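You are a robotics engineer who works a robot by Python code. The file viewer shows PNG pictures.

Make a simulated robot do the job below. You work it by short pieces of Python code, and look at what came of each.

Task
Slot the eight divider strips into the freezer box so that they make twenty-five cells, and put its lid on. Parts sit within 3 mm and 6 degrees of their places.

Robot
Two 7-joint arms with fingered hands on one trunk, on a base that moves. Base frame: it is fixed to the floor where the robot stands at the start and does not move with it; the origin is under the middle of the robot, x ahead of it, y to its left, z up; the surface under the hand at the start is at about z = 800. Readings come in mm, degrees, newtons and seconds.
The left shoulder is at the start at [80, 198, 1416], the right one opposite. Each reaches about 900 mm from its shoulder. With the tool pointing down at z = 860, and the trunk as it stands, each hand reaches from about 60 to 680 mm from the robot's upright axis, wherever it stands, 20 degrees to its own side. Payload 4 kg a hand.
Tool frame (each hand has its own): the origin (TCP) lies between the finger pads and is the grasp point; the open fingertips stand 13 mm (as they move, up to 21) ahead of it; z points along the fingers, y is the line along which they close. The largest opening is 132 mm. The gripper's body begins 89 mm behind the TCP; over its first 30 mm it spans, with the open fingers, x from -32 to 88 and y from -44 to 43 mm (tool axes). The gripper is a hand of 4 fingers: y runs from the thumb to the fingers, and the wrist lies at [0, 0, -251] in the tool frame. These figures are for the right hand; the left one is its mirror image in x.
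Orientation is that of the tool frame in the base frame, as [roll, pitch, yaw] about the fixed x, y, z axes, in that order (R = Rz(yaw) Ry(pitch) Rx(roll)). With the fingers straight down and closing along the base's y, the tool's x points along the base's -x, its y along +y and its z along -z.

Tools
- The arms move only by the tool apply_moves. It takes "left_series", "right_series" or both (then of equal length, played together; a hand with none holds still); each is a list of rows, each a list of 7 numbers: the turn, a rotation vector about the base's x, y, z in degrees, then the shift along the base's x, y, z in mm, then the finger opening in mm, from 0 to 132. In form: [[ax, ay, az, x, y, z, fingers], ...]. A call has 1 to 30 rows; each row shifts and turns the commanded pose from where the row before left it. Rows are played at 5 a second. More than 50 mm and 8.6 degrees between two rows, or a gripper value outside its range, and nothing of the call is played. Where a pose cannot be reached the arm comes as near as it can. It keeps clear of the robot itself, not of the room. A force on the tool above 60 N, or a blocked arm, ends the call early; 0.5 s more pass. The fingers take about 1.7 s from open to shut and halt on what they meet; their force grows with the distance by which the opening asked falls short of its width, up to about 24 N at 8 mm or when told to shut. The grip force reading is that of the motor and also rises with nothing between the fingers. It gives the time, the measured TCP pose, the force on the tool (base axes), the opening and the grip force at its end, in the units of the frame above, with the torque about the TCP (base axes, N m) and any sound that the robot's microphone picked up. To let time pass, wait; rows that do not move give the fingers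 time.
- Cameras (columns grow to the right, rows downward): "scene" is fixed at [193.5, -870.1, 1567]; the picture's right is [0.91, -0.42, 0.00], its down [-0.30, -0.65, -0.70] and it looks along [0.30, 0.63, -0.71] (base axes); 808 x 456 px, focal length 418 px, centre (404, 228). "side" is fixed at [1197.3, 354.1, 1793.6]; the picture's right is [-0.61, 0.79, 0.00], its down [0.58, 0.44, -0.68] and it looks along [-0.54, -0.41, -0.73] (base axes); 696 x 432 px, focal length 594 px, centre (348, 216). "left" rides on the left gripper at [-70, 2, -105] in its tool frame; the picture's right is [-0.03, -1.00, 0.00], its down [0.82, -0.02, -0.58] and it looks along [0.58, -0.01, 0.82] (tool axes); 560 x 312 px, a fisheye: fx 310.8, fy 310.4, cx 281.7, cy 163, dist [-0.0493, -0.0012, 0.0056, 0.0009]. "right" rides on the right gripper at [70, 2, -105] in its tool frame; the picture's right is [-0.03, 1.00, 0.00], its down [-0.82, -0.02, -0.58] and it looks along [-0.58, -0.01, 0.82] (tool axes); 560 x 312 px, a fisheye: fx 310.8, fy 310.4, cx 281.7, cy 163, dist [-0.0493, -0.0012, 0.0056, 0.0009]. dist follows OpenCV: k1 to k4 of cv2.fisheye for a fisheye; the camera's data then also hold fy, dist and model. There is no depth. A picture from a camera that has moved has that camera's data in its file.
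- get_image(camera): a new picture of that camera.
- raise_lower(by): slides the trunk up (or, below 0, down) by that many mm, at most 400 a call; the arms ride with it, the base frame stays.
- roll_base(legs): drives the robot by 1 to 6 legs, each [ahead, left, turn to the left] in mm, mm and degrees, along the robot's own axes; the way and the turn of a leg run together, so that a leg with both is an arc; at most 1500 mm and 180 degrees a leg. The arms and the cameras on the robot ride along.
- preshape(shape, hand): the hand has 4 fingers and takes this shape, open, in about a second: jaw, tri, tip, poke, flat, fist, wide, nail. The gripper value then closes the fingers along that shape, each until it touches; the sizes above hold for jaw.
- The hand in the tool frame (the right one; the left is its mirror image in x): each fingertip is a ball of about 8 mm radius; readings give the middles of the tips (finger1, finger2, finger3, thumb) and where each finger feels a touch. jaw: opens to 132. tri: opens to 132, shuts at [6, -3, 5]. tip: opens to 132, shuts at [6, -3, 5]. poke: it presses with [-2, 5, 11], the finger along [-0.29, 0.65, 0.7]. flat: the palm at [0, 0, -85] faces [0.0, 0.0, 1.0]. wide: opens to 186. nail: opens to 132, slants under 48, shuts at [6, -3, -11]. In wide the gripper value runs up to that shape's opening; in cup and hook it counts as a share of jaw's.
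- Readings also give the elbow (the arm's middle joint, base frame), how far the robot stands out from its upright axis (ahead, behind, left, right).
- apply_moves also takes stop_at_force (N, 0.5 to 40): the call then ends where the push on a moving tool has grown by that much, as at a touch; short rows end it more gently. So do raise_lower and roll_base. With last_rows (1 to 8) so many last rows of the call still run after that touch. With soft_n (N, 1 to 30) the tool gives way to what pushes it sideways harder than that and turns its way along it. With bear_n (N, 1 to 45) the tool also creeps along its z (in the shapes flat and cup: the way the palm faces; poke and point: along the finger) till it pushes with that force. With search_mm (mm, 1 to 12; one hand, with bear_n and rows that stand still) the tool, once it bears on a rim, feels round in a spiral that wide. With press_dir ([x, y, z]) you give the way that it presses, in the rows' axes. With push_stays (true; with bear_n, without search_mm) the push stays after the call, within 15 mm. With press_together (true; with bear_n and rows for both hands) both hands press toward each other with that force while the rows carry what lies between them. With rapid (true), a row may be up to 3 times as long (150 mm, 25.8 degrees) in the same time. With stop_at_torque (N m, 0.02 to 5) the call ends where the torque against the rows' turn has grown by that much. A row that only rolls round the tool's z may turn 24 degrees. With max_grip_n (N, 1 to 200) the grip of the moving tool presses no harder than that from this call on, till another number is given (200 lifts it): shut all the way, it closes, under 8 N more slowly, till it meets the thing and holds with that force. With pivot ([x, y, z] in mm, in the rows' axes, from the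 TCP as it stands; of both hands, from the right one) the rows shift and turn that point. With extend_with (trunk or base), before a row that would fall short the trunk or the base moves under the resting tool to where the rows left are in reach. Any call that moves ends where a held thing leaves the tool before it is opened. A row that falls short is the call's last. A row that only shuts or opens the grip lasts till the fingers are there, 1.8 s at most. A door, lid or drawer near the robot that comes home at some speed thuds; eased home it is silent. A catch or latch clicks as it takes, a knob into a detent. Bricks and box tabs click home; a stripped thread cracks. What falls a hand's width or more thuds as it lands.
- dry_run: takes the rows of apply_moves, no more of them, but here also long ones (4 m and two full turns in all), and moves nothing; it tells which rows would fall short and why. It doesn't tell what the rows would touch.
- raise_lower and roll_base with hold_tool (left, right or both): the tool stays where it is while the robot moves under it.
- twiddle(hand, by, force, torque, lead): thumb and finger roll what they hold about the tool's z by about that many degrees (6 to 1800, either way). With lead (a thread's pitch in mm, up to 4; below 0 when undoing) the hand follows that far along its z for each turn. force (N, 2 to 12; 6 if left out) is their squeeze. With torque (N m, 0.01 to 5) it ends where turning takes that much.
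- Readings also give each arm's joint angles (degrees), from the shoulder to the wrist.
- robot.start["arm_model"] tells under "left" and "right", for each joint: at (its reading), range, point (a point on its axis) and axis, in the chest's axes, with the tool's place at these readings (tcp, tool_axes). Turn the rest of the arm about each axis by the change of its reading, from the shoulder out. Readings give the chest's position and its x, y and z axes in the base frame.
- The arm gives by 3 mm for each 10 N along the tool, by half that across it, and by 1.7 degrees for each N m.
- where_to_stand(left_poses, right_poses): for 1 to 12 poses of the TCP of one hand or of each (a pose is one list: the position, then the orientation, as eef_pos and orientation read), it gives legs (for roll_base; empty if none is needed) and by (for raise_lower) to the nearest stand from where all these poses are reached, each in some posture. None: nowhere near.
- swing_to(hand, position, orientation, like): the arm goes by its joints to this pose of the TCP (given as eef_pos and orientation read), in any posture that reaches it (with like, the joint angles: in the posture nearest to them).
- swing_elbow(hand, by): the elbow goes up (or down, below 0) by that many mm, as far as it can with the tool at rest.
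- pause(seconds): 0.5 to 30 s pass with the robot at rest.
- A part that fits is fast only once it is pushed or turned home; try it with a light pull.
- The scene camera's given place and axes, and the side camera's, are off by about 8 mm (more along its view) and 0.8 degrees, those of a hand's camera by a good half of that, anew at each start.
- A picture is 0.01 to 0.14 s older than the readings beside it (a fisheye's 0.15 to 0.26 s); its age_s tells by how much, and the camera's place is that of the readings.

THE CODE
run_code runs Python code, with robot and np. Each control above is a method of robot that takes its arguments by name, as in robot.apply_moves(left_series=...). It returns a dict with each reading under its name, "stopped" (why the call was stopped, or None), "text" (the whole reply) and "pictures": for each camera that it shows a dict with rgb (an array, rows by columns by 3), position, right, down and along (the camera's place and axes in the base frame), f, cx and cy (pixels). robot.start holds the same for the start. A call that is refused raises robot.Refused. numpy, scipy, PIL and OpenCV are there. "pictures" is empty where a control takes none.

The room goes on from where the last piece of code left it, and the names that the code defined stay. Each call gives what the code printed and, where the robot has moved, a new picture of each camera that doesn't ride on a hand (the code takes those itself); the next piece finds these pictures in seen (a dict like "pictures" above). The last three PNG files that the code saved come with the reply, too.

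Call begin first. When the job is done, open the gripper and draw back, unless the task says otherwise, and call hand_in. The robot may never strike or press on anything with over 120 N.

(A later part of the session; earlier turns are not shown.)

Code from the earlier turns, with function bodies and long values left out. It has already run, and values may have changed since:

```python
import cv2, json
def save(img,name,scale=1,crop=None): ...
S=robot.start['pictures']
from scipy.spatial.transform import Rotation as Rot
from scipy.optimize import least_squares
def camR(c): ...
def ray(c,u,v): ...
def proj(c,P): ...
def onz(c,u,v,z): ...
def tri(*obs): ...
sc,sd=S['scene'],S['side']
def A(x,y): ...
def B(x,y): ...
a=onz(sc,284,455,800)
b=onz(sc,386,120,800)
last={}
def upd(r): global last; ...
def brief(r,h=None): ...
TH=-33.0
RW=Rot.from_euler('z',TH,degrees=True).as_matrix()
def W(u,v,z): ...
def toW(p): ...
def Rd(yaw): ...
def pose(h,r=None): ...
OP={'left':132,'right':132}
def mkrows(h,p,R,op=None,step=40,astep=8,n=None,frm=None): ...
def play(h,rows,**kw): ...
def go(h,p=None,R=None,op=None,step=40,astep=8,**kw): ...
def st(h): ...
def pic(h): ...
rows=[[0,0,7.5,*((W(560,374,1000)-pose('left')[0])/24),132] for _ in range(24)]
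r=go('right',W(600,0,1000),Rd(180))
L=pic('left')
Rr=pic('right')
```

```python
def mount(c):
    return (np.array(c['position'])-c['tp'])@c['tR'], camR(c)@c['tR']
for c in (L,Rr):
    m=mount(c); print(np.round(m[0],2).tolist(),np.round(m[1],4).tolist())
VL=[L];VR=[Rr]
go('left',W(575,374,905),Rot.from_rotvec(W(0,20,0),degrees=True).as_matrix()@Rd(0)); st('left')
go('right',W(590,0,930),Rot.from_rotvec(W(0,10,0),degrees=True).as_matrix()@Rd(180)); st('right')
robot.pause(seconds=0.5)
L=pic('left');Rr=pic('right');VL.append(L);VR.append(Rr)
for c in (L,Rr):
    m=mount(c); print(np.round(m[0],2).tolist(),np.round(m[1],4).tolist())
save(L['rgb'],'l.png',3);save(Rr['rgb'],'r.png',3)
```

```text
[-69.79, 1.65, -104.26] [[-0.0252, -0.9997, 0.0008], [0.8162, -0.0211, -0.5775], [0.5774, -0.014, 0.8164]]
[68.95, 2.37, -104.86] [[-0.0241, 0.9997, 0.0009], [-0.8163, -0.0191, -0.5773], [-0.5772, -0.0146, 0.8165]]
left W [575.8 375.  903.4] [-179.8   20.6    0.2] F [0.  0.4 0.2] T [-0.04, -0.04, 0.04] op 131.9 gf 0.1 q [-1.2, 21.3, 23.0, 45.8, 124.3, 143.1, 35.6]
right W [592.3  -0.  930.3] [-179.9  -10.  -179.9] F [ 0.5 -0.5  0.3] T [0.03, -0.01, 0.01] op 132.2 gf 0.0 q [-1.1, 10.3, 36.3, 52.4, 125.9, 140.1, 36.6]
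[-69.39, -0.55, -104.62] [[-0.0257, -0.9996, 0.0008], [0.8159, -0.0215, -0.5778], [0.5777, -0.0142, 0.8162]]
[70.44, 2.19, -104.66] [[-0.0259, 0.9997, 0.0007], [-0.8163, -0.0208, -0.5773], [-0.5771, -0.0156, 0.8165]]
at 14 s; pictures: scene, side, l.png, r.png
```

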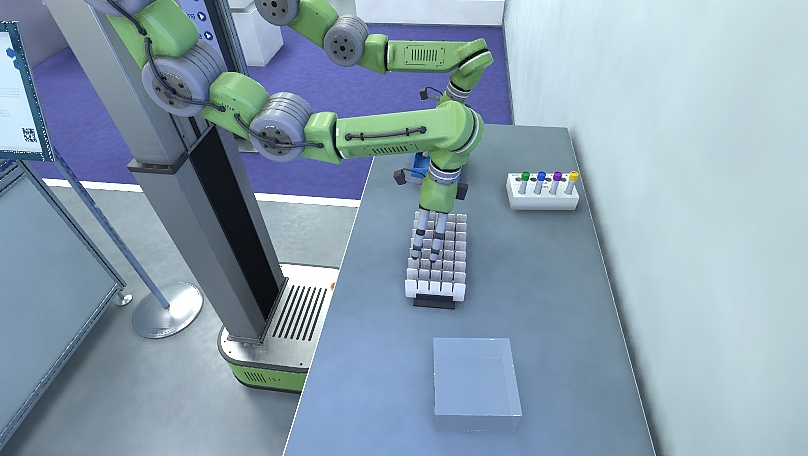

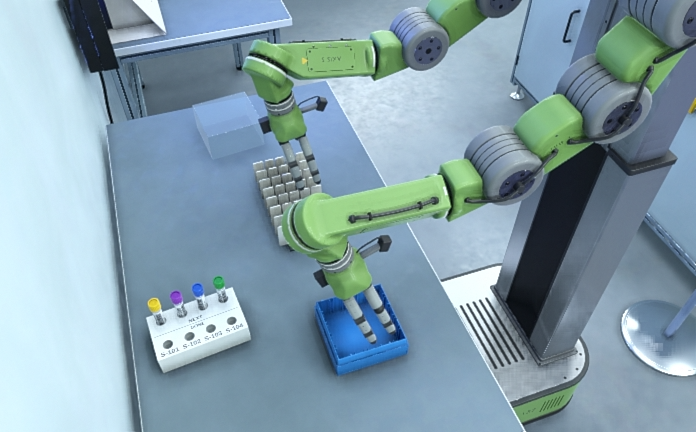

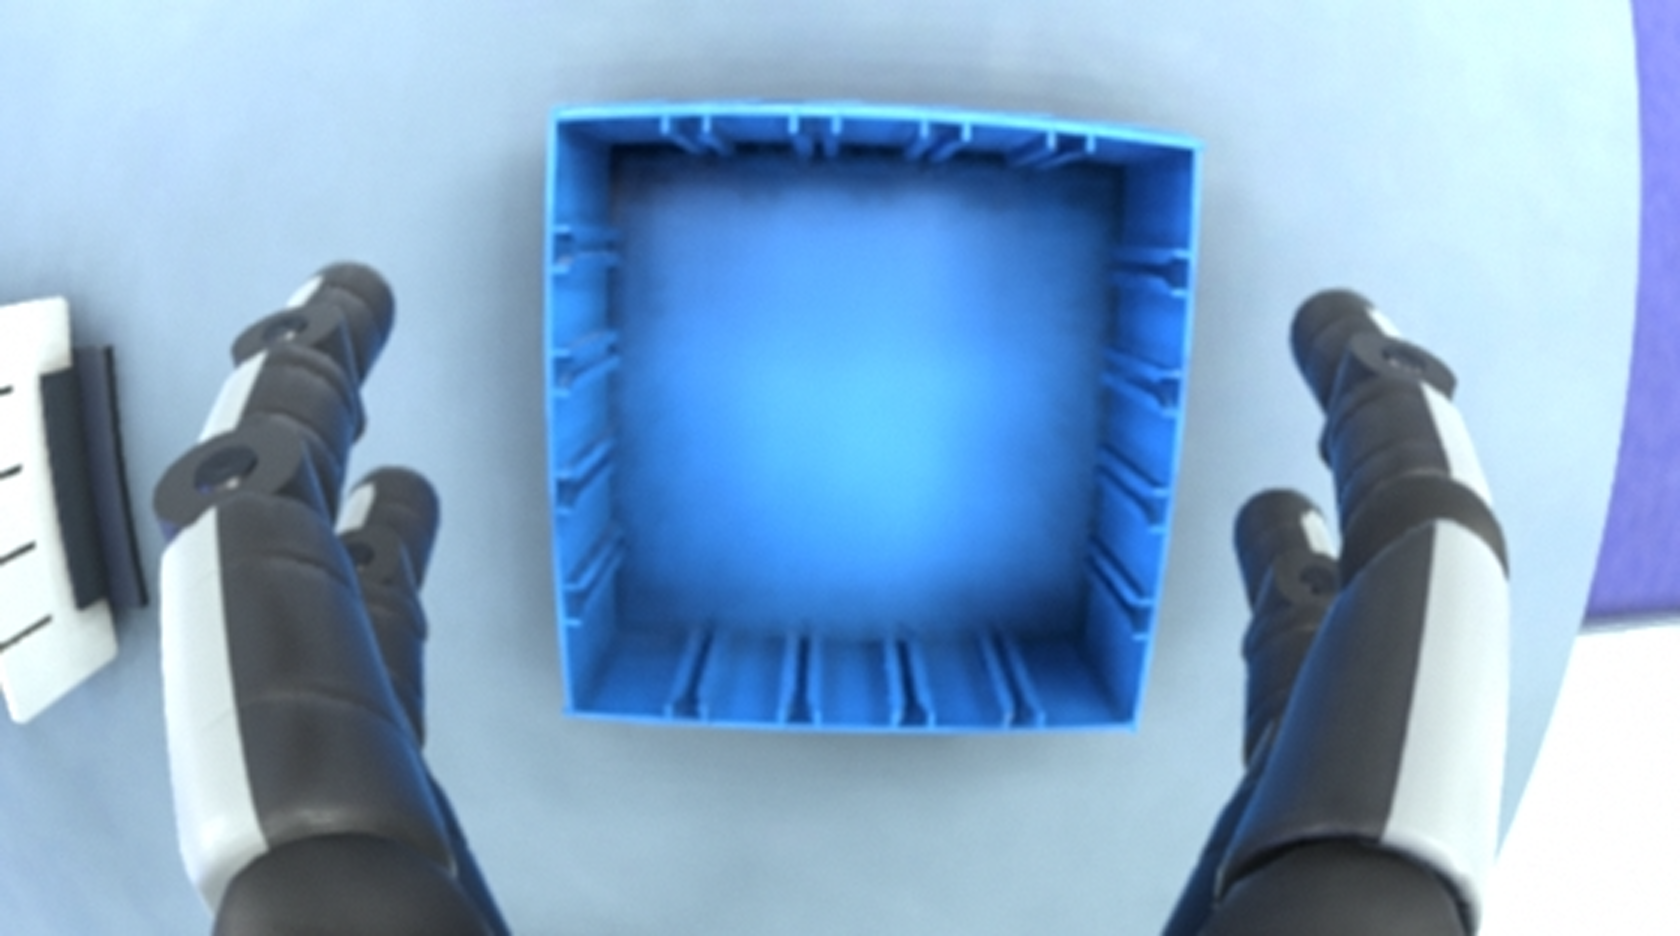

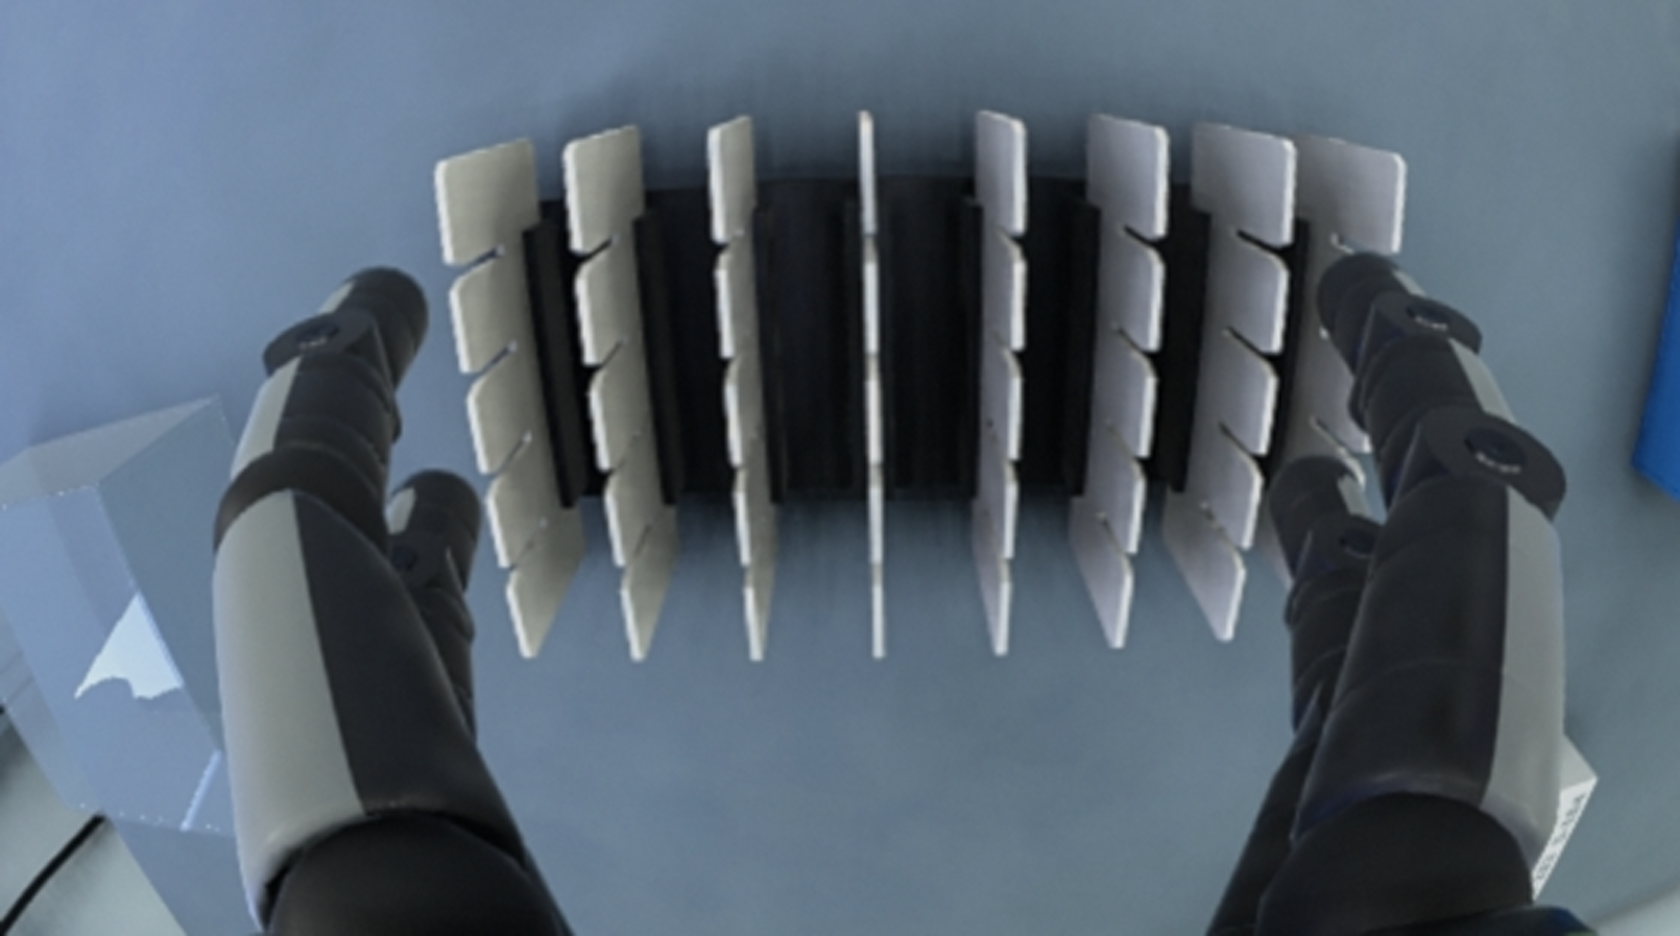

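```python
MP={'left':np.array([-70,2,-105.]),'right':np.array([70,2,-105.])}
MA={'left':np.array([.577,-.014,.816]),'right':np.array([-.577,-.014,.816])}
def viewpose(h,C,yaw,tilt,d,roll=0):
    R=RW@Rot.from_euler('z',yaw,degrees=True).as_matrix()@Rot.from_euler('x',roll,degrees=True).as_matrix()@Rot.from_euler('y',tilt,degrees=True).as_matrix()@RW.T@Rd(0 if h=='left' else 180)
    cam=np.array(C)-R@MA[h]*d
    return cam-R@MP[h],R
def tipsz(p,R): return min((p+R@np.array([x,y,5]))[2] for x in(-18,18) for y in (-74,74))-8
def settle(t=0.5): return upd(robot.pause(seconds=t))
CB=W(592,374,850)
for yaw,tilt,d,roll in [(-45,15,200,0),(-90,20,180,0),(-90,0,210,0),(-135,15,200,0),(-60,25,230,15),(0,0,205,0),(0,32,180,0),(30,15,240,-15),(60,10,200,0),(90,22,180,0)]:
    p,R=viewpose('left',CB,yaw,tilt,d,roll)
    assert tipsz(p,R)>880,tipsz(p,R)
    r=go('left',p,R); settle()
    st('left'); VL.append(pic('left'))
def sheet(V,name,cols=3,s=1):
    ims=[v['rgb'] for v in V]
    while len(ims)%cols: ims.append(np.zeros_like(ims[0]))
    save(np.vstack([np.hstack(ims[i:i+cols]) for i in range(0,len(ims),cols)]),name,s)
sheet(VL,'vl.png')
```

```text
left W [570.7 394.  918.6] [179.9  14.9 -45. ] F [-0.9  0.7  0.8] T [0.0, 0.02, 0.0] op 131.9 gf 0.1 q [-4.7, 4.7, 39.9, 52.7, 116.7, 139.1, -5.5]
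left W [590.3 391.  901.7] [179.9  20.1 -89.9] F [ 0.2 -0.1 -0.9] T [0.03, -0.02, -0.03] op 131.9 gf 0.0 q [-10.6, 0.3, 40.4, 53.9, 118.4, 121.3, -32.8]
left W [590.9 426.3 916.1] [-179.6   -0.1  -89.9] F [-0.2  0.7 -0.3] T [0.02, 0.01, 0.04] op 131.9 gf 0.0 q [5.2, -2.5, 44.0, 59.4, 136.2, 125.1, -48.6]
left W [613.1 394.1 918.2] [ 179.8   15.  -134.9] F [-0.8  0.3  0.2] T [0.0, -0.01, 0.0] op 131.9 gf 0.0 q [-5.4, -7.9, 46.3, 62.2, 132.4, 111.0, -76.4]
left W [557.5 377.6 947.7] [-163.6   24.2  -53.2] F [-0.1 -0.3 -0.6] T [-0.01, 0.03, 0.0] op 131.9 gf 0.1 q [-17.7, -5.2, 45.2, 61.3, 97.0, 140.2, -10.5]
left W [542.1 373.7 912.6] [-179.9    0.1   -0. ] F [-0.3 -0.2 -0.6] T [0.01, 0.02, 0.01] op 131.9 gf 0.1 q [-1.9, -4.4, 28.2, 83.3, 128.5, 136.5, 40.7]
left W [585.2 375.6 902.5] [-179.9   32.    -0. ] F [ 0.2  0.4 -0.2] T [0.02, -0.02, -0.01] op 131.9 gf 0.0 q [-1.1, 48.3, 1.1, 27.4, 127.2, 139.3, 38.0]
left W [542.3 375.3 952.1] [164.7  14.2  26.2] F [ 0.1 -0.2 -0.6] T [-0.01, 0.01, 0.01] op 131.9 gf 0.0 q [10.3, 0.4, 29.5, 76.9, 137.0, 152.3, 51.8]
left W [577.4 342.4 915.1] [179.8  10.   59.8] F [-0.3 -0.4 -0.5] T [-0.05, 0.0, 0.0] op 131.9 gf 0.0 q [-0.7, 10.6, 16.4, 77.0, 136.1, 139.0, 100.3]
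left W [591.5 358.1 903. ] [-179.9   22.1   90. ] F [-0.2 -0.8  0.3] T [-0.02, -0.02, 0.0] op 131.9 gf 0.1 q [8.6, 13.0, 9.7, 78.7, 155.4, 130.2, 129.5]
at 37 s; pictures: scene, side, vl.png
```

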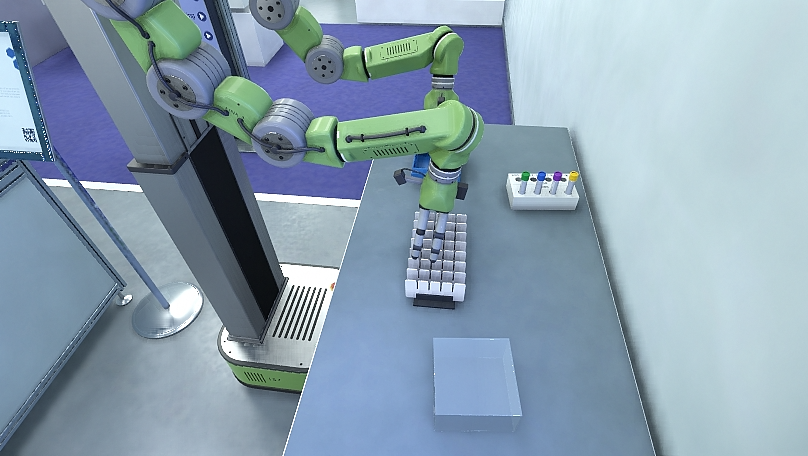

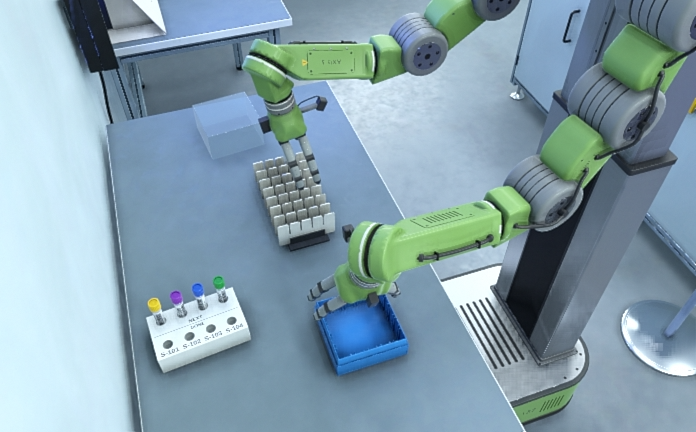

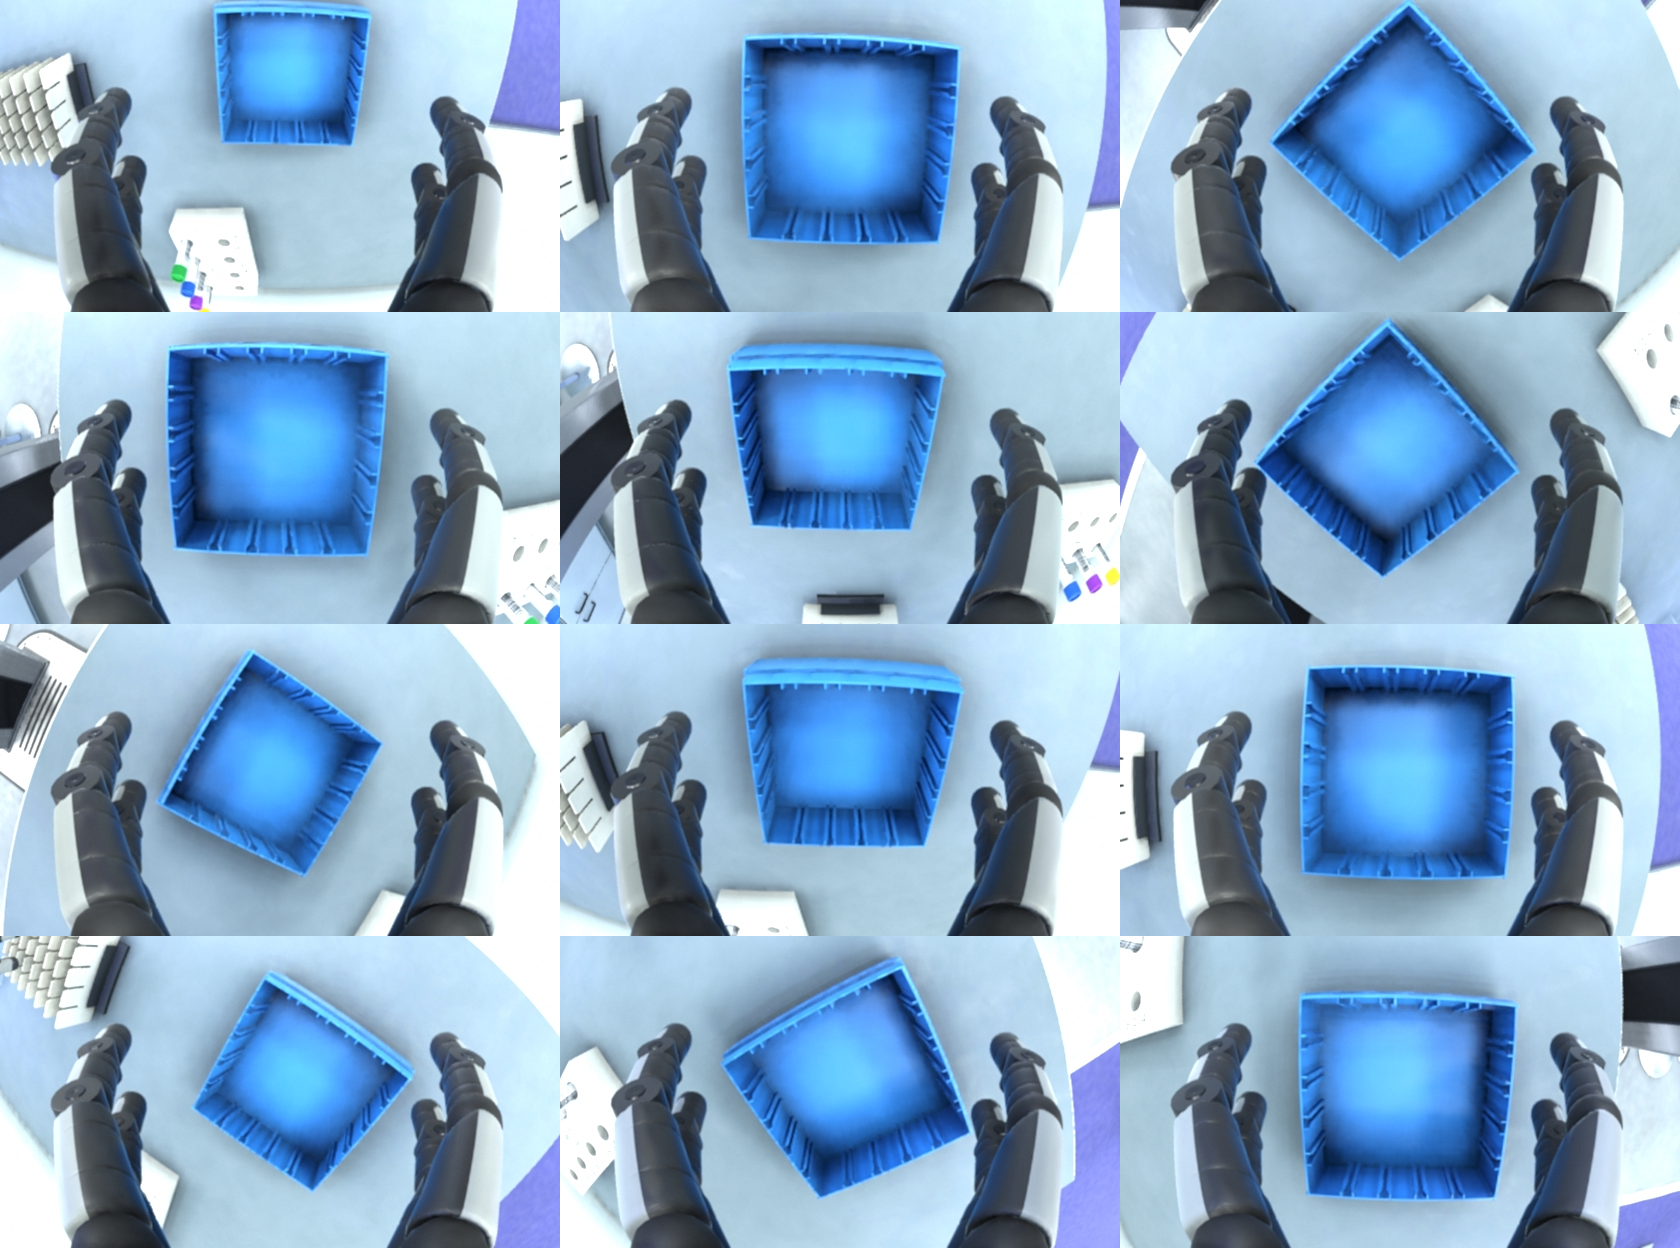

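```python
from scipy.ndimage import map_coordinates, gaussian_filter
CAL={'left':np.zeros(6),'right':np.zeros(6)}
def cc(c,cal=None,src='cam'):
    cal=CAL[c['hand']] if cal is None else cal
    Rc=camR(c); U,_,Vt=np.linalg.svd(Rc); Rc=U@Vt; p=np.array(c['position'],float)
    if src=='tool': p=c['tp']+c['tR']@MP[c['hand']]
    R2=Rot.from_rotvec(cal[3:],degrees=True).as_matrix()@Rc
    d=dict(c); d['position']=p+Rc.T@cal[:3]; d['right'],d['down'],d['along']=R2
    return d
def boxpt(b,x,y,z):
    cs,sn=np.cos(np.radians(b[2])),np.sin(np.radians(b[2]))
    x,y,z=np.broadcast_arrays(x,y,z)
    return np.stack([b[0]+cs*x-sn*y,b[1]+sn*x+cs*y,z],-1)@RW.T
def inbox(b,P):
    q=toW(P)-np.array([b[0],b[1],0]); cs,sn=np.cos(np.radians(b[2])),np.sin(np.radians(b[2]))
    return np.stack([cs*q[...,0]+sn*q[...,1],-sn*q[...,0]+cs*q[...,1],q[...,2]],-1)
SIDES=[(1,0),(0,1),(-1,0),(0,-1)]
def sidepts(b,k,t,half,z):
    nx,ny=SIDES[k]
    return boxpt(b,nx*half-ny*t,ny*half+nx*t,z)
def chroma(c):
    a=c['rgb'].astype(float); return (a[...,2]-a[...,0])/(a[...,2]+20)
def find_edges(c,b,rng=8,cam=None):
    cam=cam or cc(c); im=chroma(c); out=[]
    cp=inbox(b,cam['position'])
    for k,(nx,ny) in enumerate(SIDES):
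        o=cp[0]*nx+cp[1]*ny
        if o<b[4]-25: kind=0; half,z=b[4],b[3]
        elif o>b[4]+12: kind=1; half,z=b[6],b[5]
        else: continue
        t=np.linspace(-55,55,23)
        p=proj(cam,sidepts(b,k,t,half,z)); p2=proj(cam,sidepts(b,k,t+1,half,z)); p3=proj(cam,sidepts(b,k,t,half+1,z))
        tg=p2-p; tg/=np.linalg.norm(tg,axis=1)[:,None]; n=np.c_[tg[:,1],-tg[:,0]]; n*=np.sign(np.sum(n*(p3-p),1))[:,None]
        s=np.arange(-rng,rng+.01,.25)
        for i in range(len(t)):
            q=p[i]+s[:,None]*n[i]
            if q.min()<1 or q[:,0].max()>558 or q[:,1].max()>310: continue
            v=np.mean([map_coordinates(im,(q+j*tg[i]).T[::-1],order=1) for j in(-1,0,1)],0)
            g=-np.gradient(gaussian_filter(v,2)); j=np.argmax(g)
            if j<8 or j>len(s)-9 or v[j-8]-v[j+8]<0.15: continue
            w=np.maximum(g[j-6:j+7]-0.3*g[j],0); sj=(w*s[j-6:j+7]).sum()/w.sum()
            out.append((k,kind,t[i],*(p[i]+sj*n[i]),*n[i]))
    return np.array(out)
def edge_res(cam,b,E):
    P=np.array([sidepts(b,int(e[0]),e[2],b[6] if e[1] else b[4],b[5] if e[1] else b[3]) for e in E])
    return np.sum((proj(cam,P)-E[:,3:5])*E[:,5:7],1)
box=np.array([592,374,0,850,63,800,65.])
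for src in ['cam','tool']:
  for rng in (16,10,5,5):
    Es=[find_edges(c,box,rng,cc(c,src=src)) for c in VL]
    def f(x): return np.concatenate([edge_res(cc(c,x[7:13],src),x[:7],E) for c,E in zip(VL,Es)]+[x[7:10]/10,x[10:13]/1,[(x[6]-x[4]-2)/1]])
    s=least_squares(f,np.r_[box,CAL['left']],loss='soft_l1',f_scale=0.5)
    box=s.x[:7];CAL['left']=s.x[7:]
  print(src,np.round(s.x,2).tolist(),np.sqrt(np.mean(s.fun**2)))
  print([round(float(np.sqrt(np.mean(edge_res(cc(c,src=src),box,E)**2))),2) for c,E in zip(VL,Es)],[len(E) for E in Es])
  if src=='cam': keep=(box.copy(),CAL['left'].copy())
box,CAL['left']=keep
```

```text
cam [588.09, 381.75, -1.64, 849.08, 65.27, 798.64, 69.68, 0.58, 0.29, -2.88, 0.64, -0.11, -1.2] 1.0327975266486884
[1.22, 1.51, 1.68, 0.75, 0.81, 1.48, 0.5, 0.81, 1.12, 0.93, 0.72, 0.58] [69, 67, 66, 91, 92, 46, 69, 92, 92, 81, 92, 69]
tool [587.93, 381.07, -1.83, 846.72, 66.34, 790.19, 69.74, 2.61, 0.52, -2.84, 0.53, 0.33, -1.34] 0.9492545496402599
[0.85, 0.83, 0.75, 0.81, 0.61, 0.89, 0.81, 0.41, 1.74, 0.97, 1.15, 0.71] [69, 68, 46, 92, 92, 46, 69, 92, 90, 81, 91, 69]
at 37 s; pictures: none, as the robot has not moved
```

```python
np.set_printoptions(precision=2,suppress=True,linewidth=170)
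for c in VL:
    m=mount(c); print(m[0]-MP['left'], Rot.from_matrix(m[1]@mount(VL[0])[1].T).as_rotvec(degrees=True))
def cc(c,cal=None,src='avg'):
    cal=CAL[c['hand']] if cal is None else cal
    Rc=camR(c); U,_,Vt=np.linalg.svd(Rc); Rc=U@Vt; p=np.array(c['position'],float)
    pt=c['tp']+c['tR']@MP[c['hand']]
    if src=='tool': p=pt
    if src=='avg': p=(p+pt)/2
    R2=Rot.from_rotvec(cal[3:],degrees=True).as_matrix()@Rc
    d=dict(c); d['position']=p+Rc.T@cal[:3]+c.get('dp',0); d['right'],d['down'],d['along']=R2
    return d
Es=[find_edges(c,box,5) for c in VL]
for src in['cam','tool','avg']:
    n=len(VL)
    def f(x):
        o=[]
        for i,(c,E) in enumerate(zip(VL,Es)):
            cam=cc(c,x[7:13],src); cam['position']=cam['position']+x[13+3*i:16+3*i]
            o.append(edge_res(cam,x[:7],E)/0.5)
        return np.concatenate(o+[x[7:10]/4,x[10:13]/.5,x[13:]/0.6])
    s=least_squares(f,np.r_[box,CAL['left'],np.zeros(3*n)],loss='soft_l1',f_scale=1.5)
    print(src,s.x[:13],np.sqrt(np.mean(s.fun[:-3*n-6]**2))*.5,s.x[13:].reshape(-1,3).std(0)); print(s.x[13:].reshape(-1,3).T)
```

```text
[ 0.21 -0.35  0.74] [-0.  0.  0.]
[ 0.61 -2.55  0.38] [ 0.03 -0.01  0.02]
[0.79 0.41 0.59] [-0.05  0.04 -0.02]
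[-0.15 -0.43  0.44] [-0.09 -0.09 -0.07]
[ 1.53 -0.6  -0.33] [0.09 0.01 0.  ]
[-0.34  0.31  0.97] [ 0.13 -0.14 -0.18]
[-0.22 -1.01  1.72] [-0.04 -0.02  0.03]
[ 1.07 -1.18 -0.48] [ 0.02 -0.   -0.1 ]
[ 1.41 -0.55 -0.01] [ 0.03 -0.03 -0.07]
[ 1.48 -0.41  0.43] [-0.14 -0.02 -0.  ]
[ 0.99 -0.68  0.3 ] [-0.    0.01 -0.06]
[ 1.42 -0.03  0.52] [ 0.02 -0.02 -0.01]
cam [587.71 382.01  -0.34 847.1   66.76 805.12  72.43   0.78   1.72  -5.17   0.19  -0.19   0.07] 0.6556978553198543 [1.2  0.73 1.15]
[[ 3.62 -0.91  1.13 -0.16 -0.13 -0.62 -0.52  0.39  0.41  0.32 -1.25  0.01]
 [ 0.23 -0.92 -1.55  0.72  1.32 -0.62  0.38 -0.1   0.27  0.29 -0.32 -0.09]
 [-1.3   0.26 -2.82  0.11 -0.41  0.56  0.46 -1.4   0.32  1.71  0.81 -0.23]]
tool [587.57 381.23  -0.38 845.64  67.15 803.44  72.84   1.03   1.75  -4.19   0.18  -0.17   0.05] 0.6559772429578127 [0.97 0.8  1.12]
[[ 2.38 -0.22  0.01 -0.08 -0.5  -0.13 -0.42  0.26  1.    0.34 -1.98 -0.04]
 [ 0.23  0.44 -2.22  0.66  0.25 -0.51  1.03  0.19 -0.64  0.23 -0.5  -0.25]
 [-1.18  0.24 -3.06  0.29  0.29  0.16  0.08 -0.58  0.18  1.62  0.86 -0.66]]
avg [587.62 381.61  -0.36 846.48  66.94 804.41  72.61   0.88   1.76  -4.73   0.18  -0.18   0.06] 0.6557973795213226 [1.06 0.69 1.11]
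[[ 3.02 -0.57  0.56 -0.12 -0.34 -0.39 -0.44  0.35  0.68  0.33 -1.62 -0.05]
 [ 0.23 -0.22 -1.88  0.68  0.74 -0.58  0.71  0.04 -0.16  0.25 -0.38 -0.16]
 [-1.26  0.26 -2.93  0.21 -0.06  0.38  0.27 -0.98  0.26  1.66  0.84 -0.44]]
at 37 s; pictures: none, as the robot has not moved
```

```python
def overlay(c,pts=None,lines=None,s=3,crop=None):
    im=cv2.resize(c['rgb'],None,fx=s,fy=s,interpolation=cv2.INTER_CUBIC).copy()
    for l in (lines or []):
        cv2.polylines(im,[np.round(((l+.5)*s-.5)*16).astype(np.int32)],False,(255,255,0),1,cv2.LINE_AA,4)
    if pts is not None:
        for p in pts: cv2.circle(im,tuple(np.round(((np.array(p)+.5)*s-.5)*16).astype(int).tolist()),24,(255,0,0),-1,cv2.LINE_AA,4)
    if crop: im=im[crop[1]*s:crop[3]*s,crop[0]*s:crop[2]*s]
    return im
def boxlines(cam,b):
    t=np.linspace(-b[4],b[4],20); t2=np.linspace(-b[6],b[6],20)
    return [proj(cam,sidepts(b,k,t,b[4],b[3])) for k in range(4)]+[proj(cam,sidepts(b,k,t2,b[6],b[5])) for k in range(4)]
ims=[overlay(VL[i],Es[i][:,3:5],boxlines(cc(VL[i]),box),2,(130,0,440,280)) for i in (0,1,2,4,7,10)]
save(np.vstack([np.hstack(ims[:3]),np.hstack(ims[3:])]),'o.png')
```

```text
at 37 s; pictures: o.png
```

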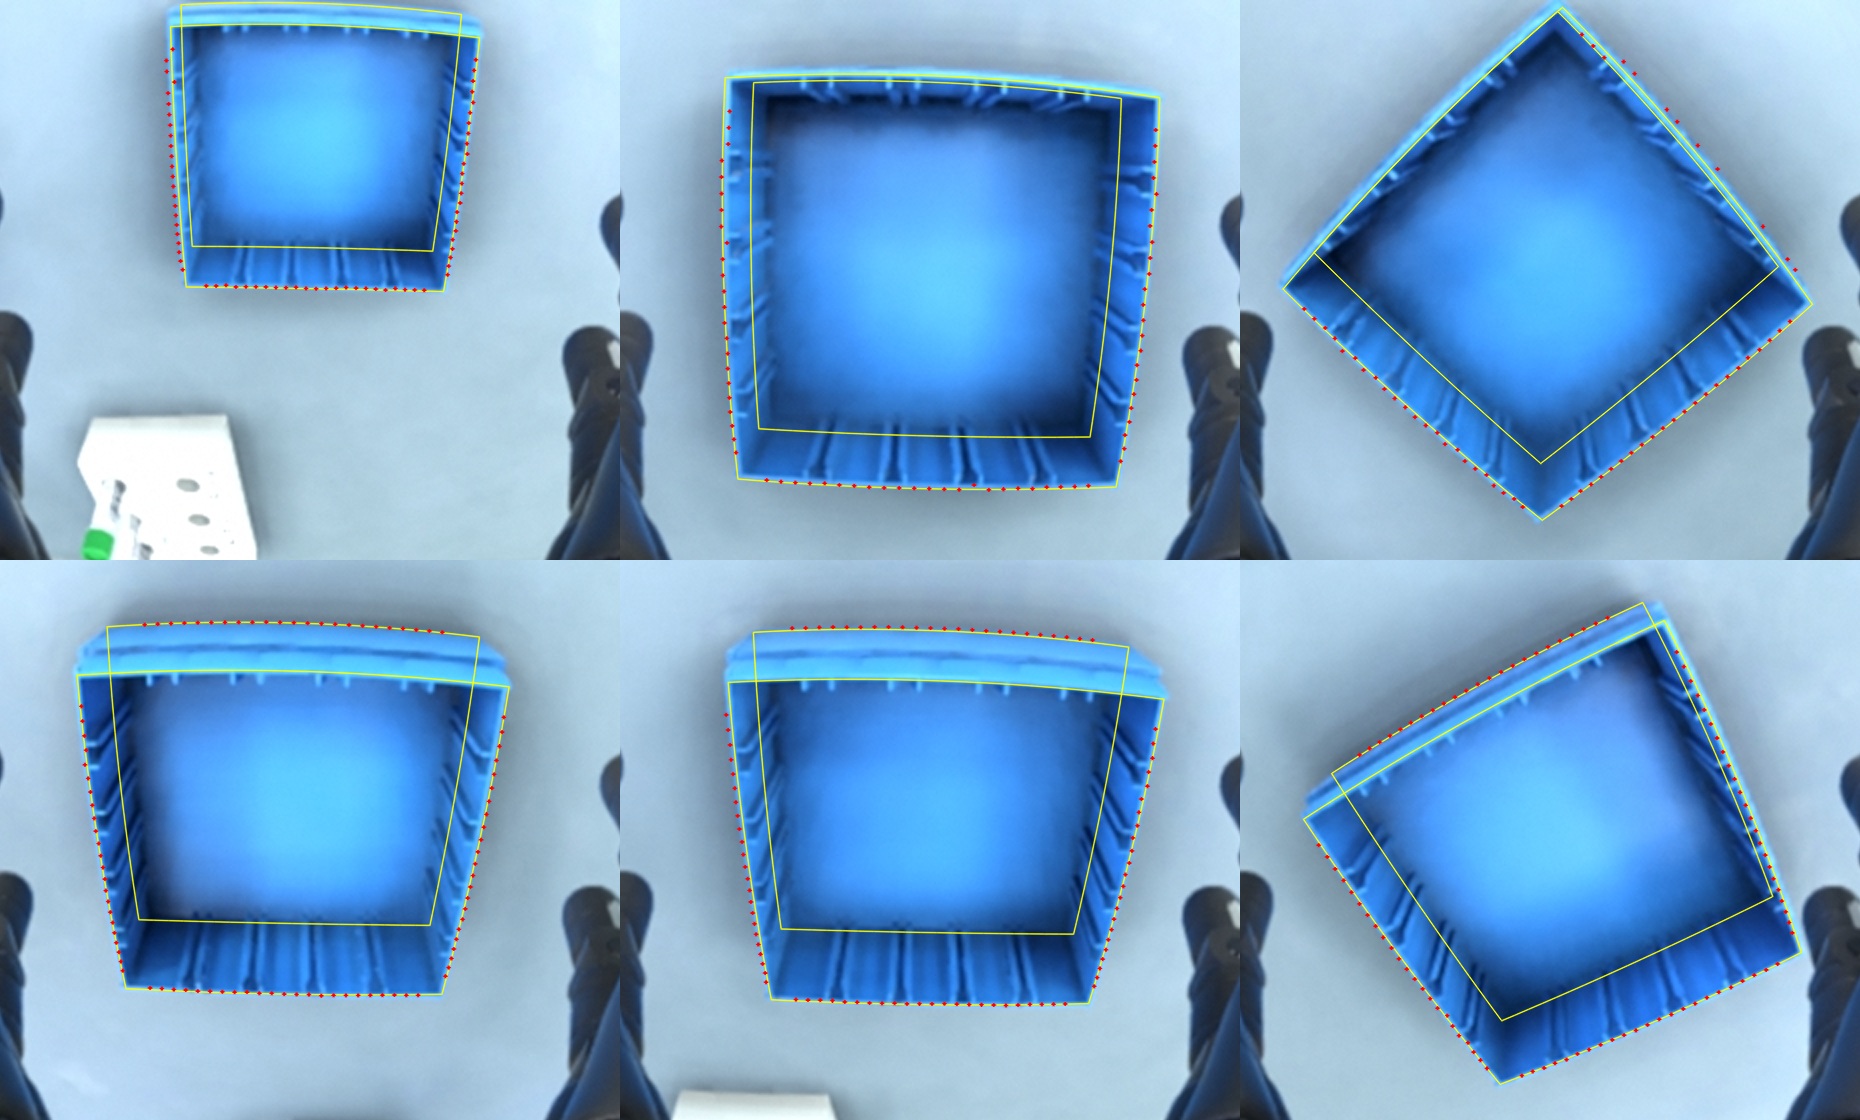

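```python
c=VL[8]
a=c['rgb'][30:270,165:410]
save(np.vstack([np.hstack([a,np.repeat(a[...,:1],3,2)]),np.hstack([np.repeat(a[...,1:2],3,2),np.repeat(a[...,2:],3,2)])]),'o.png',3)
print(c['rgb'][140,178:198].T); print(c['rgb'][140,385:402].T);print(c['rgb'][245:262,285].T)
```

```text
[[109 102 112 112 101  71  59  56  54  53  51  49  49  48  47  45  45  44  42  40]
 [138 144 175 196 199 171 156 151 147 144 140 137 135 132 129 125 123 120 115 110]
 [165 182 226 255 255 251 249 250 248 245 241 237 233 228 224 217 212 206 198 192]]
[[ 35  35  38  41  44  45  60  88 114 132 135 143 147 148 150 151 152]
 [111 112 116 120 125 126 145 175 194 194 178 175 175 176 178 180 182]
 [222 222 225 225 227 225 235 252 255 246 217 203 199 198 200 203 205]]
[[ 46  49  48  48  49  49  49  58  74  90  93  99 105 110 109 109 110]
 [133 137 138 137 138 139 140 150 160 162 145 134 131 132 132 132 134]
 [239 244 245 245 246 246 246 250 252 237 196 164 148 146 145 146 147]]
at 37 s; pictures: o.png
```

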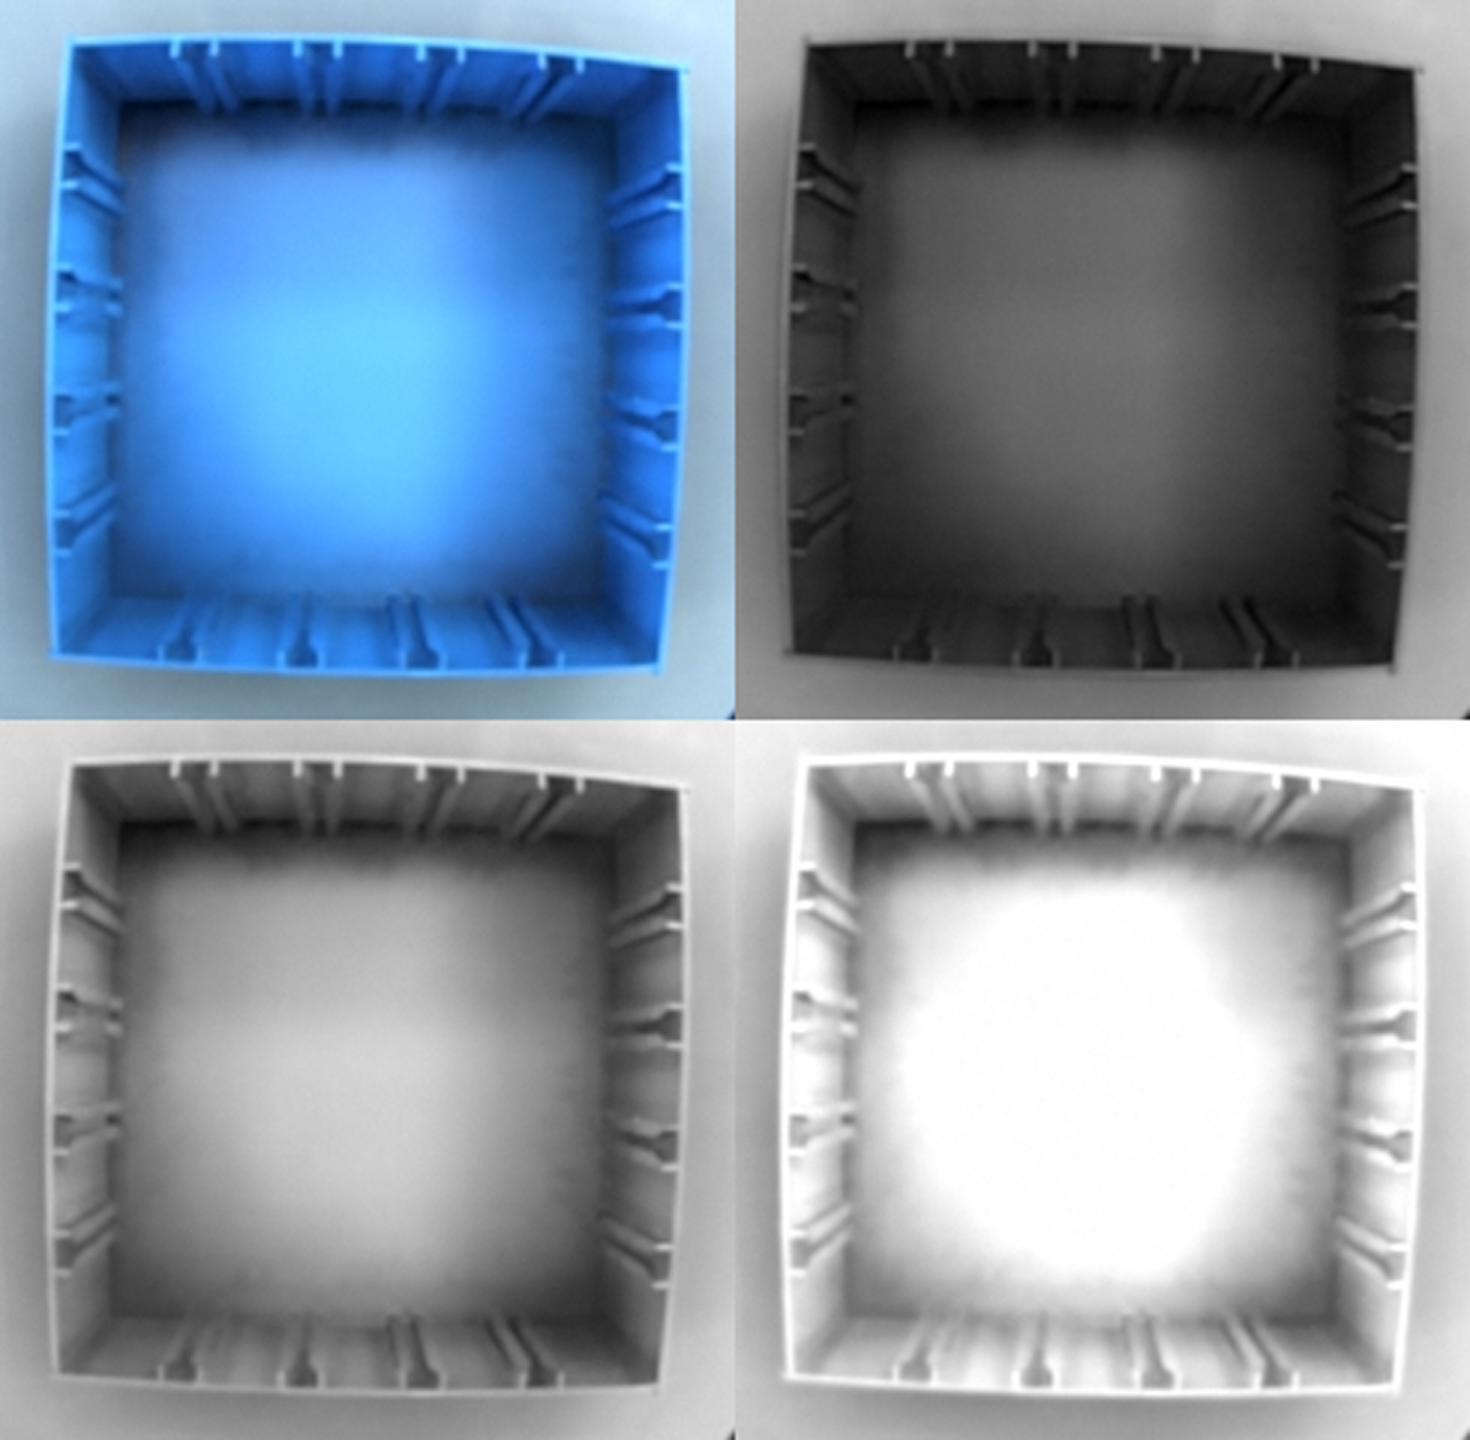

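```python
# box: cu,cv,yaw,ztop,a_in,pitch,g
def feat_pt(b,k,kind,t,s):
    if kind==0: return sidepts(b,k,t,b[4],b[3])
    return sidepts(b,k,t*b[5]+s*b[6],b[4]-2.0,b[3])
def find_feats(c,b,rng=4,cam=None,ribs=True,mask=None):
    cam=cam or cc(c); im=c['rgb'][...,1].astype(float); out=[]
    s=np.arange(-rng-2,rng+2.01,.25)
    for k in range(4):
        for t in [-57,-53,-49,-45,-27,-25,-23,-2,0,2,23,25,27,45,49,53,57]:
            p,p2,p3=proj(cam,[sidepts(b,k,t,b[4],b[3]),sidepts(b,k,t+1,b[4],b[3]),sidepts(b,k,t,b[4]+1,b[3])])
            tg=(p2-p)/np.linalg.norm(p2-p); n=np.array([tg[1],-tg[0]]); n*=np.sign(n@(p3-p))
            q=p+s[:,None]*n
            if q.min()<1 or q[:,0].max()>558 or q[:,1].max()>310: continue
            if mask is not None and mask(q): continue
            v=np.mean([map_coordinates(im,(q+j*tg).T[::-1],order=1) for j in(-1,0,1)],0)
            g=np.gradient(gaussian_filter(v,2)); j=8+np.argmax(g[8:-8])
            if j==8 or j==len(s)-9 or g[j]<1.2: continue
            w=np.maximum(g[j-6:j+7]-0.5*g[j],0); sj=(w*s[j-6:j+7]).sum()/w.sum()
            out.append((k,0,t,0,*(p+sj*n),*n))
        if ribs:
          s2=np.arange(-5,5.01,.25)
          for t in(-1.5,-.5,.5,1.5):
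            for sg in(-1,1):
                p,p2=proj(cam,[feat_pt(b,k,1,t,sg),feat_pt(b,k,1,t+.04,sg)]); n=(p2-p)/np.linalg.norm(p2-p)
                q=p+s2[:,None]*n
                if q.min()<1 or q[:,0].max()>558 or q[:,1].max()>310: continue
                if mask is not None and mask(q): continue
                v=map_coordinates(im,q.T[::-1],order=3); g=gaussian_filter(v,2)-gaussian_filter(v,8); j=8+np.argmax(g[8:-8])
                if j==8 or j==len(s2)-9 or g[j]<5: continue
                w=np.maximum(g[j-5:j+6]-0.5*g[j],0); sj=(w*s2[j-5:j+6]).sum()/w.sum()
                out.append((k,1,t,sg,*(p+sj*n),*n))
    return np.array(out)
def feat_res(cam,b,E):
    N=np.array(SIDES)[E[:,0].astype(int)]; kind=E[:,1]
    t=np.where(kind==0,E[:,2],E[:,2]*b[5]+E[:,3]*b[6]); half=b[4]-2*kind
    P=boxpt(b,N[:,0]*half-N[:,1]*t,N[:,1]*half+N[:,0]*t,b[3])
    return np.sum((proj(cam,P)-E[:,4:6])*E[:,6:8],1)
box=np.array([587.7,381.6,-1.6,848,64,25,4.])
CAL['left']=np.array([.8,1,-3.5,.4,0,-.8])
def bundle(V,h,box,src='avg',ribs=True,rng=4,fixgeo=False,sig=0.6):
    Es=[find_feats(c,box,rng,cc(c,src=src),ribs) for c in V]; n=len(V)
    def f(x):
        o=[]
        for i,(c,E) in enumerate(zip(V,Es)):
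            cam=cc({**c,'dp':x[13+3*i:16+3*i]},x[7:13],src)
            r=feat_res(cam,x[:7],E)/0.4
            o.append(np.sign(r)*np.sqrt(2*(np.sqrt(1+r*r)-1))*0.5)
        return np.concatenate(o+[(x[:7]-box)/(np.array([10,10,10,10,10,10,10]) if not fixgeo else np.array([10,10,10,10,.01,.01,.01])),x[7:10]/4,x[10:13]/.5,x[13:]/sig])
    s=least_squares(f,np.r_[box,CAL[h],np.zeros(3*n)])
    CAL[h]=s.x[7:13]
    for i,c in enumerate(V): c['dp']=s.x[13+3*i:16+3*i]
    cov=np.linalg.inv(s.jac.T@s.jac)
    return s.x[:7],Es,np.sqrt(np.diag(cov))[:13]
for rng,ribs in((6,False),(4,False),(3,True),(3,True)):
    box,Es,sg=bundle(VL,'left',box,'avg',ribs,rng)
    print(box,CAL['left'],[round(float(np.sqrt(np.mean(feat_res(cc(c),box,E)**2))),2) for c,E in zip(VL,Es)],[len(E) for E in Es])
print(sg)
for src in ['cam','tool','avg']:
    b2,Es,sg=bundle(VL,'left',box,src,True,3); dp=np.array([c['dp'] for c in VL])
    print(src,b2,CAL['left'],dp.std(0)); print(dp.T)
box=b2
def boxlines(cam,b):
    t=np.linspace(-b[4],b[4],20)
    return [proj(cam,sidepts(b,k,t,b[4],b[3])) for k in range(4)]
ims=[overlay(VL[i],Es[i][:,4:6],boxlines(cc(VL[i]),box),2,(130,0,440,280)) for i in (0,1,2,4,7,10)]
save(np.vstack([np.hstack(ims[:3]),np.hstack(ims[3:])]),'o.png')
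```

```text
[587.14 381.73  -0.71 849.15  63.4   25.     4.  ] [ 1.17  2.58 -0.98  0.07 -0.05 -0.22] [1.05, 0.14, 0.16, 0.12, 0.14, 1.03, 0.51, 1.34, 0.14, 1.45, 0.15, 0.14] [68, 68, 68, 68, 67, 68, 67, 67, 68, 66, 68, 68]
[587.12 381.73  -0.71 849.17  63.49  25.     4.  ] [ 1.26  2.51 -1.26  0.09 -0.03 -0.21] [0.7, 0.13, 0.16, 0.12, 0.13, 0.55, 0.15, 0.45, 0.14, 0.61, 0.14, 0.14] [67, 68, 68, 68, 68, 67, 67, 68, 68, 63, 68, 68]
[587.11 381.7   -0.48 849.2   63.55  24.95   4.04] [ 0.99  2.34 -1.46  0.14 -0.12 -0.  ] [0.42, 0.17, 0.19, 0.15, 0.16, 0.46, 0.2, 0.16, 0.13, 0.16, 0.15, 0.13] [97, 100, 99, 100, 100, 100, 98, 97, 100, 95, 100, 100]
[587.11 381.7   -0.48 849.2   63.55  24.95   4.04] [ 0.99  2.34 -1.46  0.14 -0.12 -0.  ] [0.42, 0.17, 0.19, 0.15, 0.16, 0.47, 0.2, 0.15, 0.13, 0.16, 0.15, 0.13] [97, 100, 99, 100, 100, 100, 98, 98, 100, 96, 100, 100]
[0.21 0.21 0.28 0.87 0.38 0.15 0.04 0.46 0.42 1.39 0.07 0.12 0.27]
cam [587.16 382.01  -0.5  849.72  63.36  24.87   4.03] [ 0.9   2.26 -1.71  0.15 -0.11 -0.02] [0.71 0.43 0.52]
[[ 1.56 -1.32  0.82 -0.21  0.03 -0.62 -0.73  0.15  0.16  0.29 -0.23  0.09]
 [ 0.48 -0.85  0.52 -0.16  0.8  -0.46 -0.11 -0.12  0.05 -0.05  0.16 -0.25]
 [-0.48  0.81  0.15 -0.35 -0.44  0.26  0.74 -0.96  0.21  0.52 -0.13 -0.32]]
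tool [587.06 381.41  -0.53 848.68  63.76  25.02   4.07] [ 1.12  2.44 -1.27  0.12 -0.11 -0.05] [0.46 0.36 0.4 ]
[[ 0.63 -0.58 -0.21 -0.05 -0.33  0.06 -0.48  0.26  0.77  0.47 -0.73  0.19]
 [ 0.41  0.45 -0.04 -0.09 -0.19 -0.18  0.65  0.13 -0.73 -0.15  0.06 -0.32]
 [-0.44  0.74 -0.02 -0.26  0.29 -0.06  0.38 -0.18  0.01  0.48 -0.12 -0.8 ]]
avg [587.11 381.7   -0.48 849.19  63.55  24.94   4.04] [ 1.    2.34 -1.46  0.14 -0.11  0.01] [0.53 0.26 0.42]
[[ 1.11 -0.94  0.29 -0.14 -0.15 -0.28 -0.61  0.2   0.46  0.38 -0.47  0.15]
 [ 0.46 -0.15  0.23 -0.13  0.29 -0.32  0.27 -0.   -0.36 -0.12  0.11 -0.29]
 [-0.44  0.79  0.05 -0.3  -0.1   0.11  0.54 -0.58  0.12  0.49 -0.12 -0.55]]
at 37 s; pictures: o.png
```

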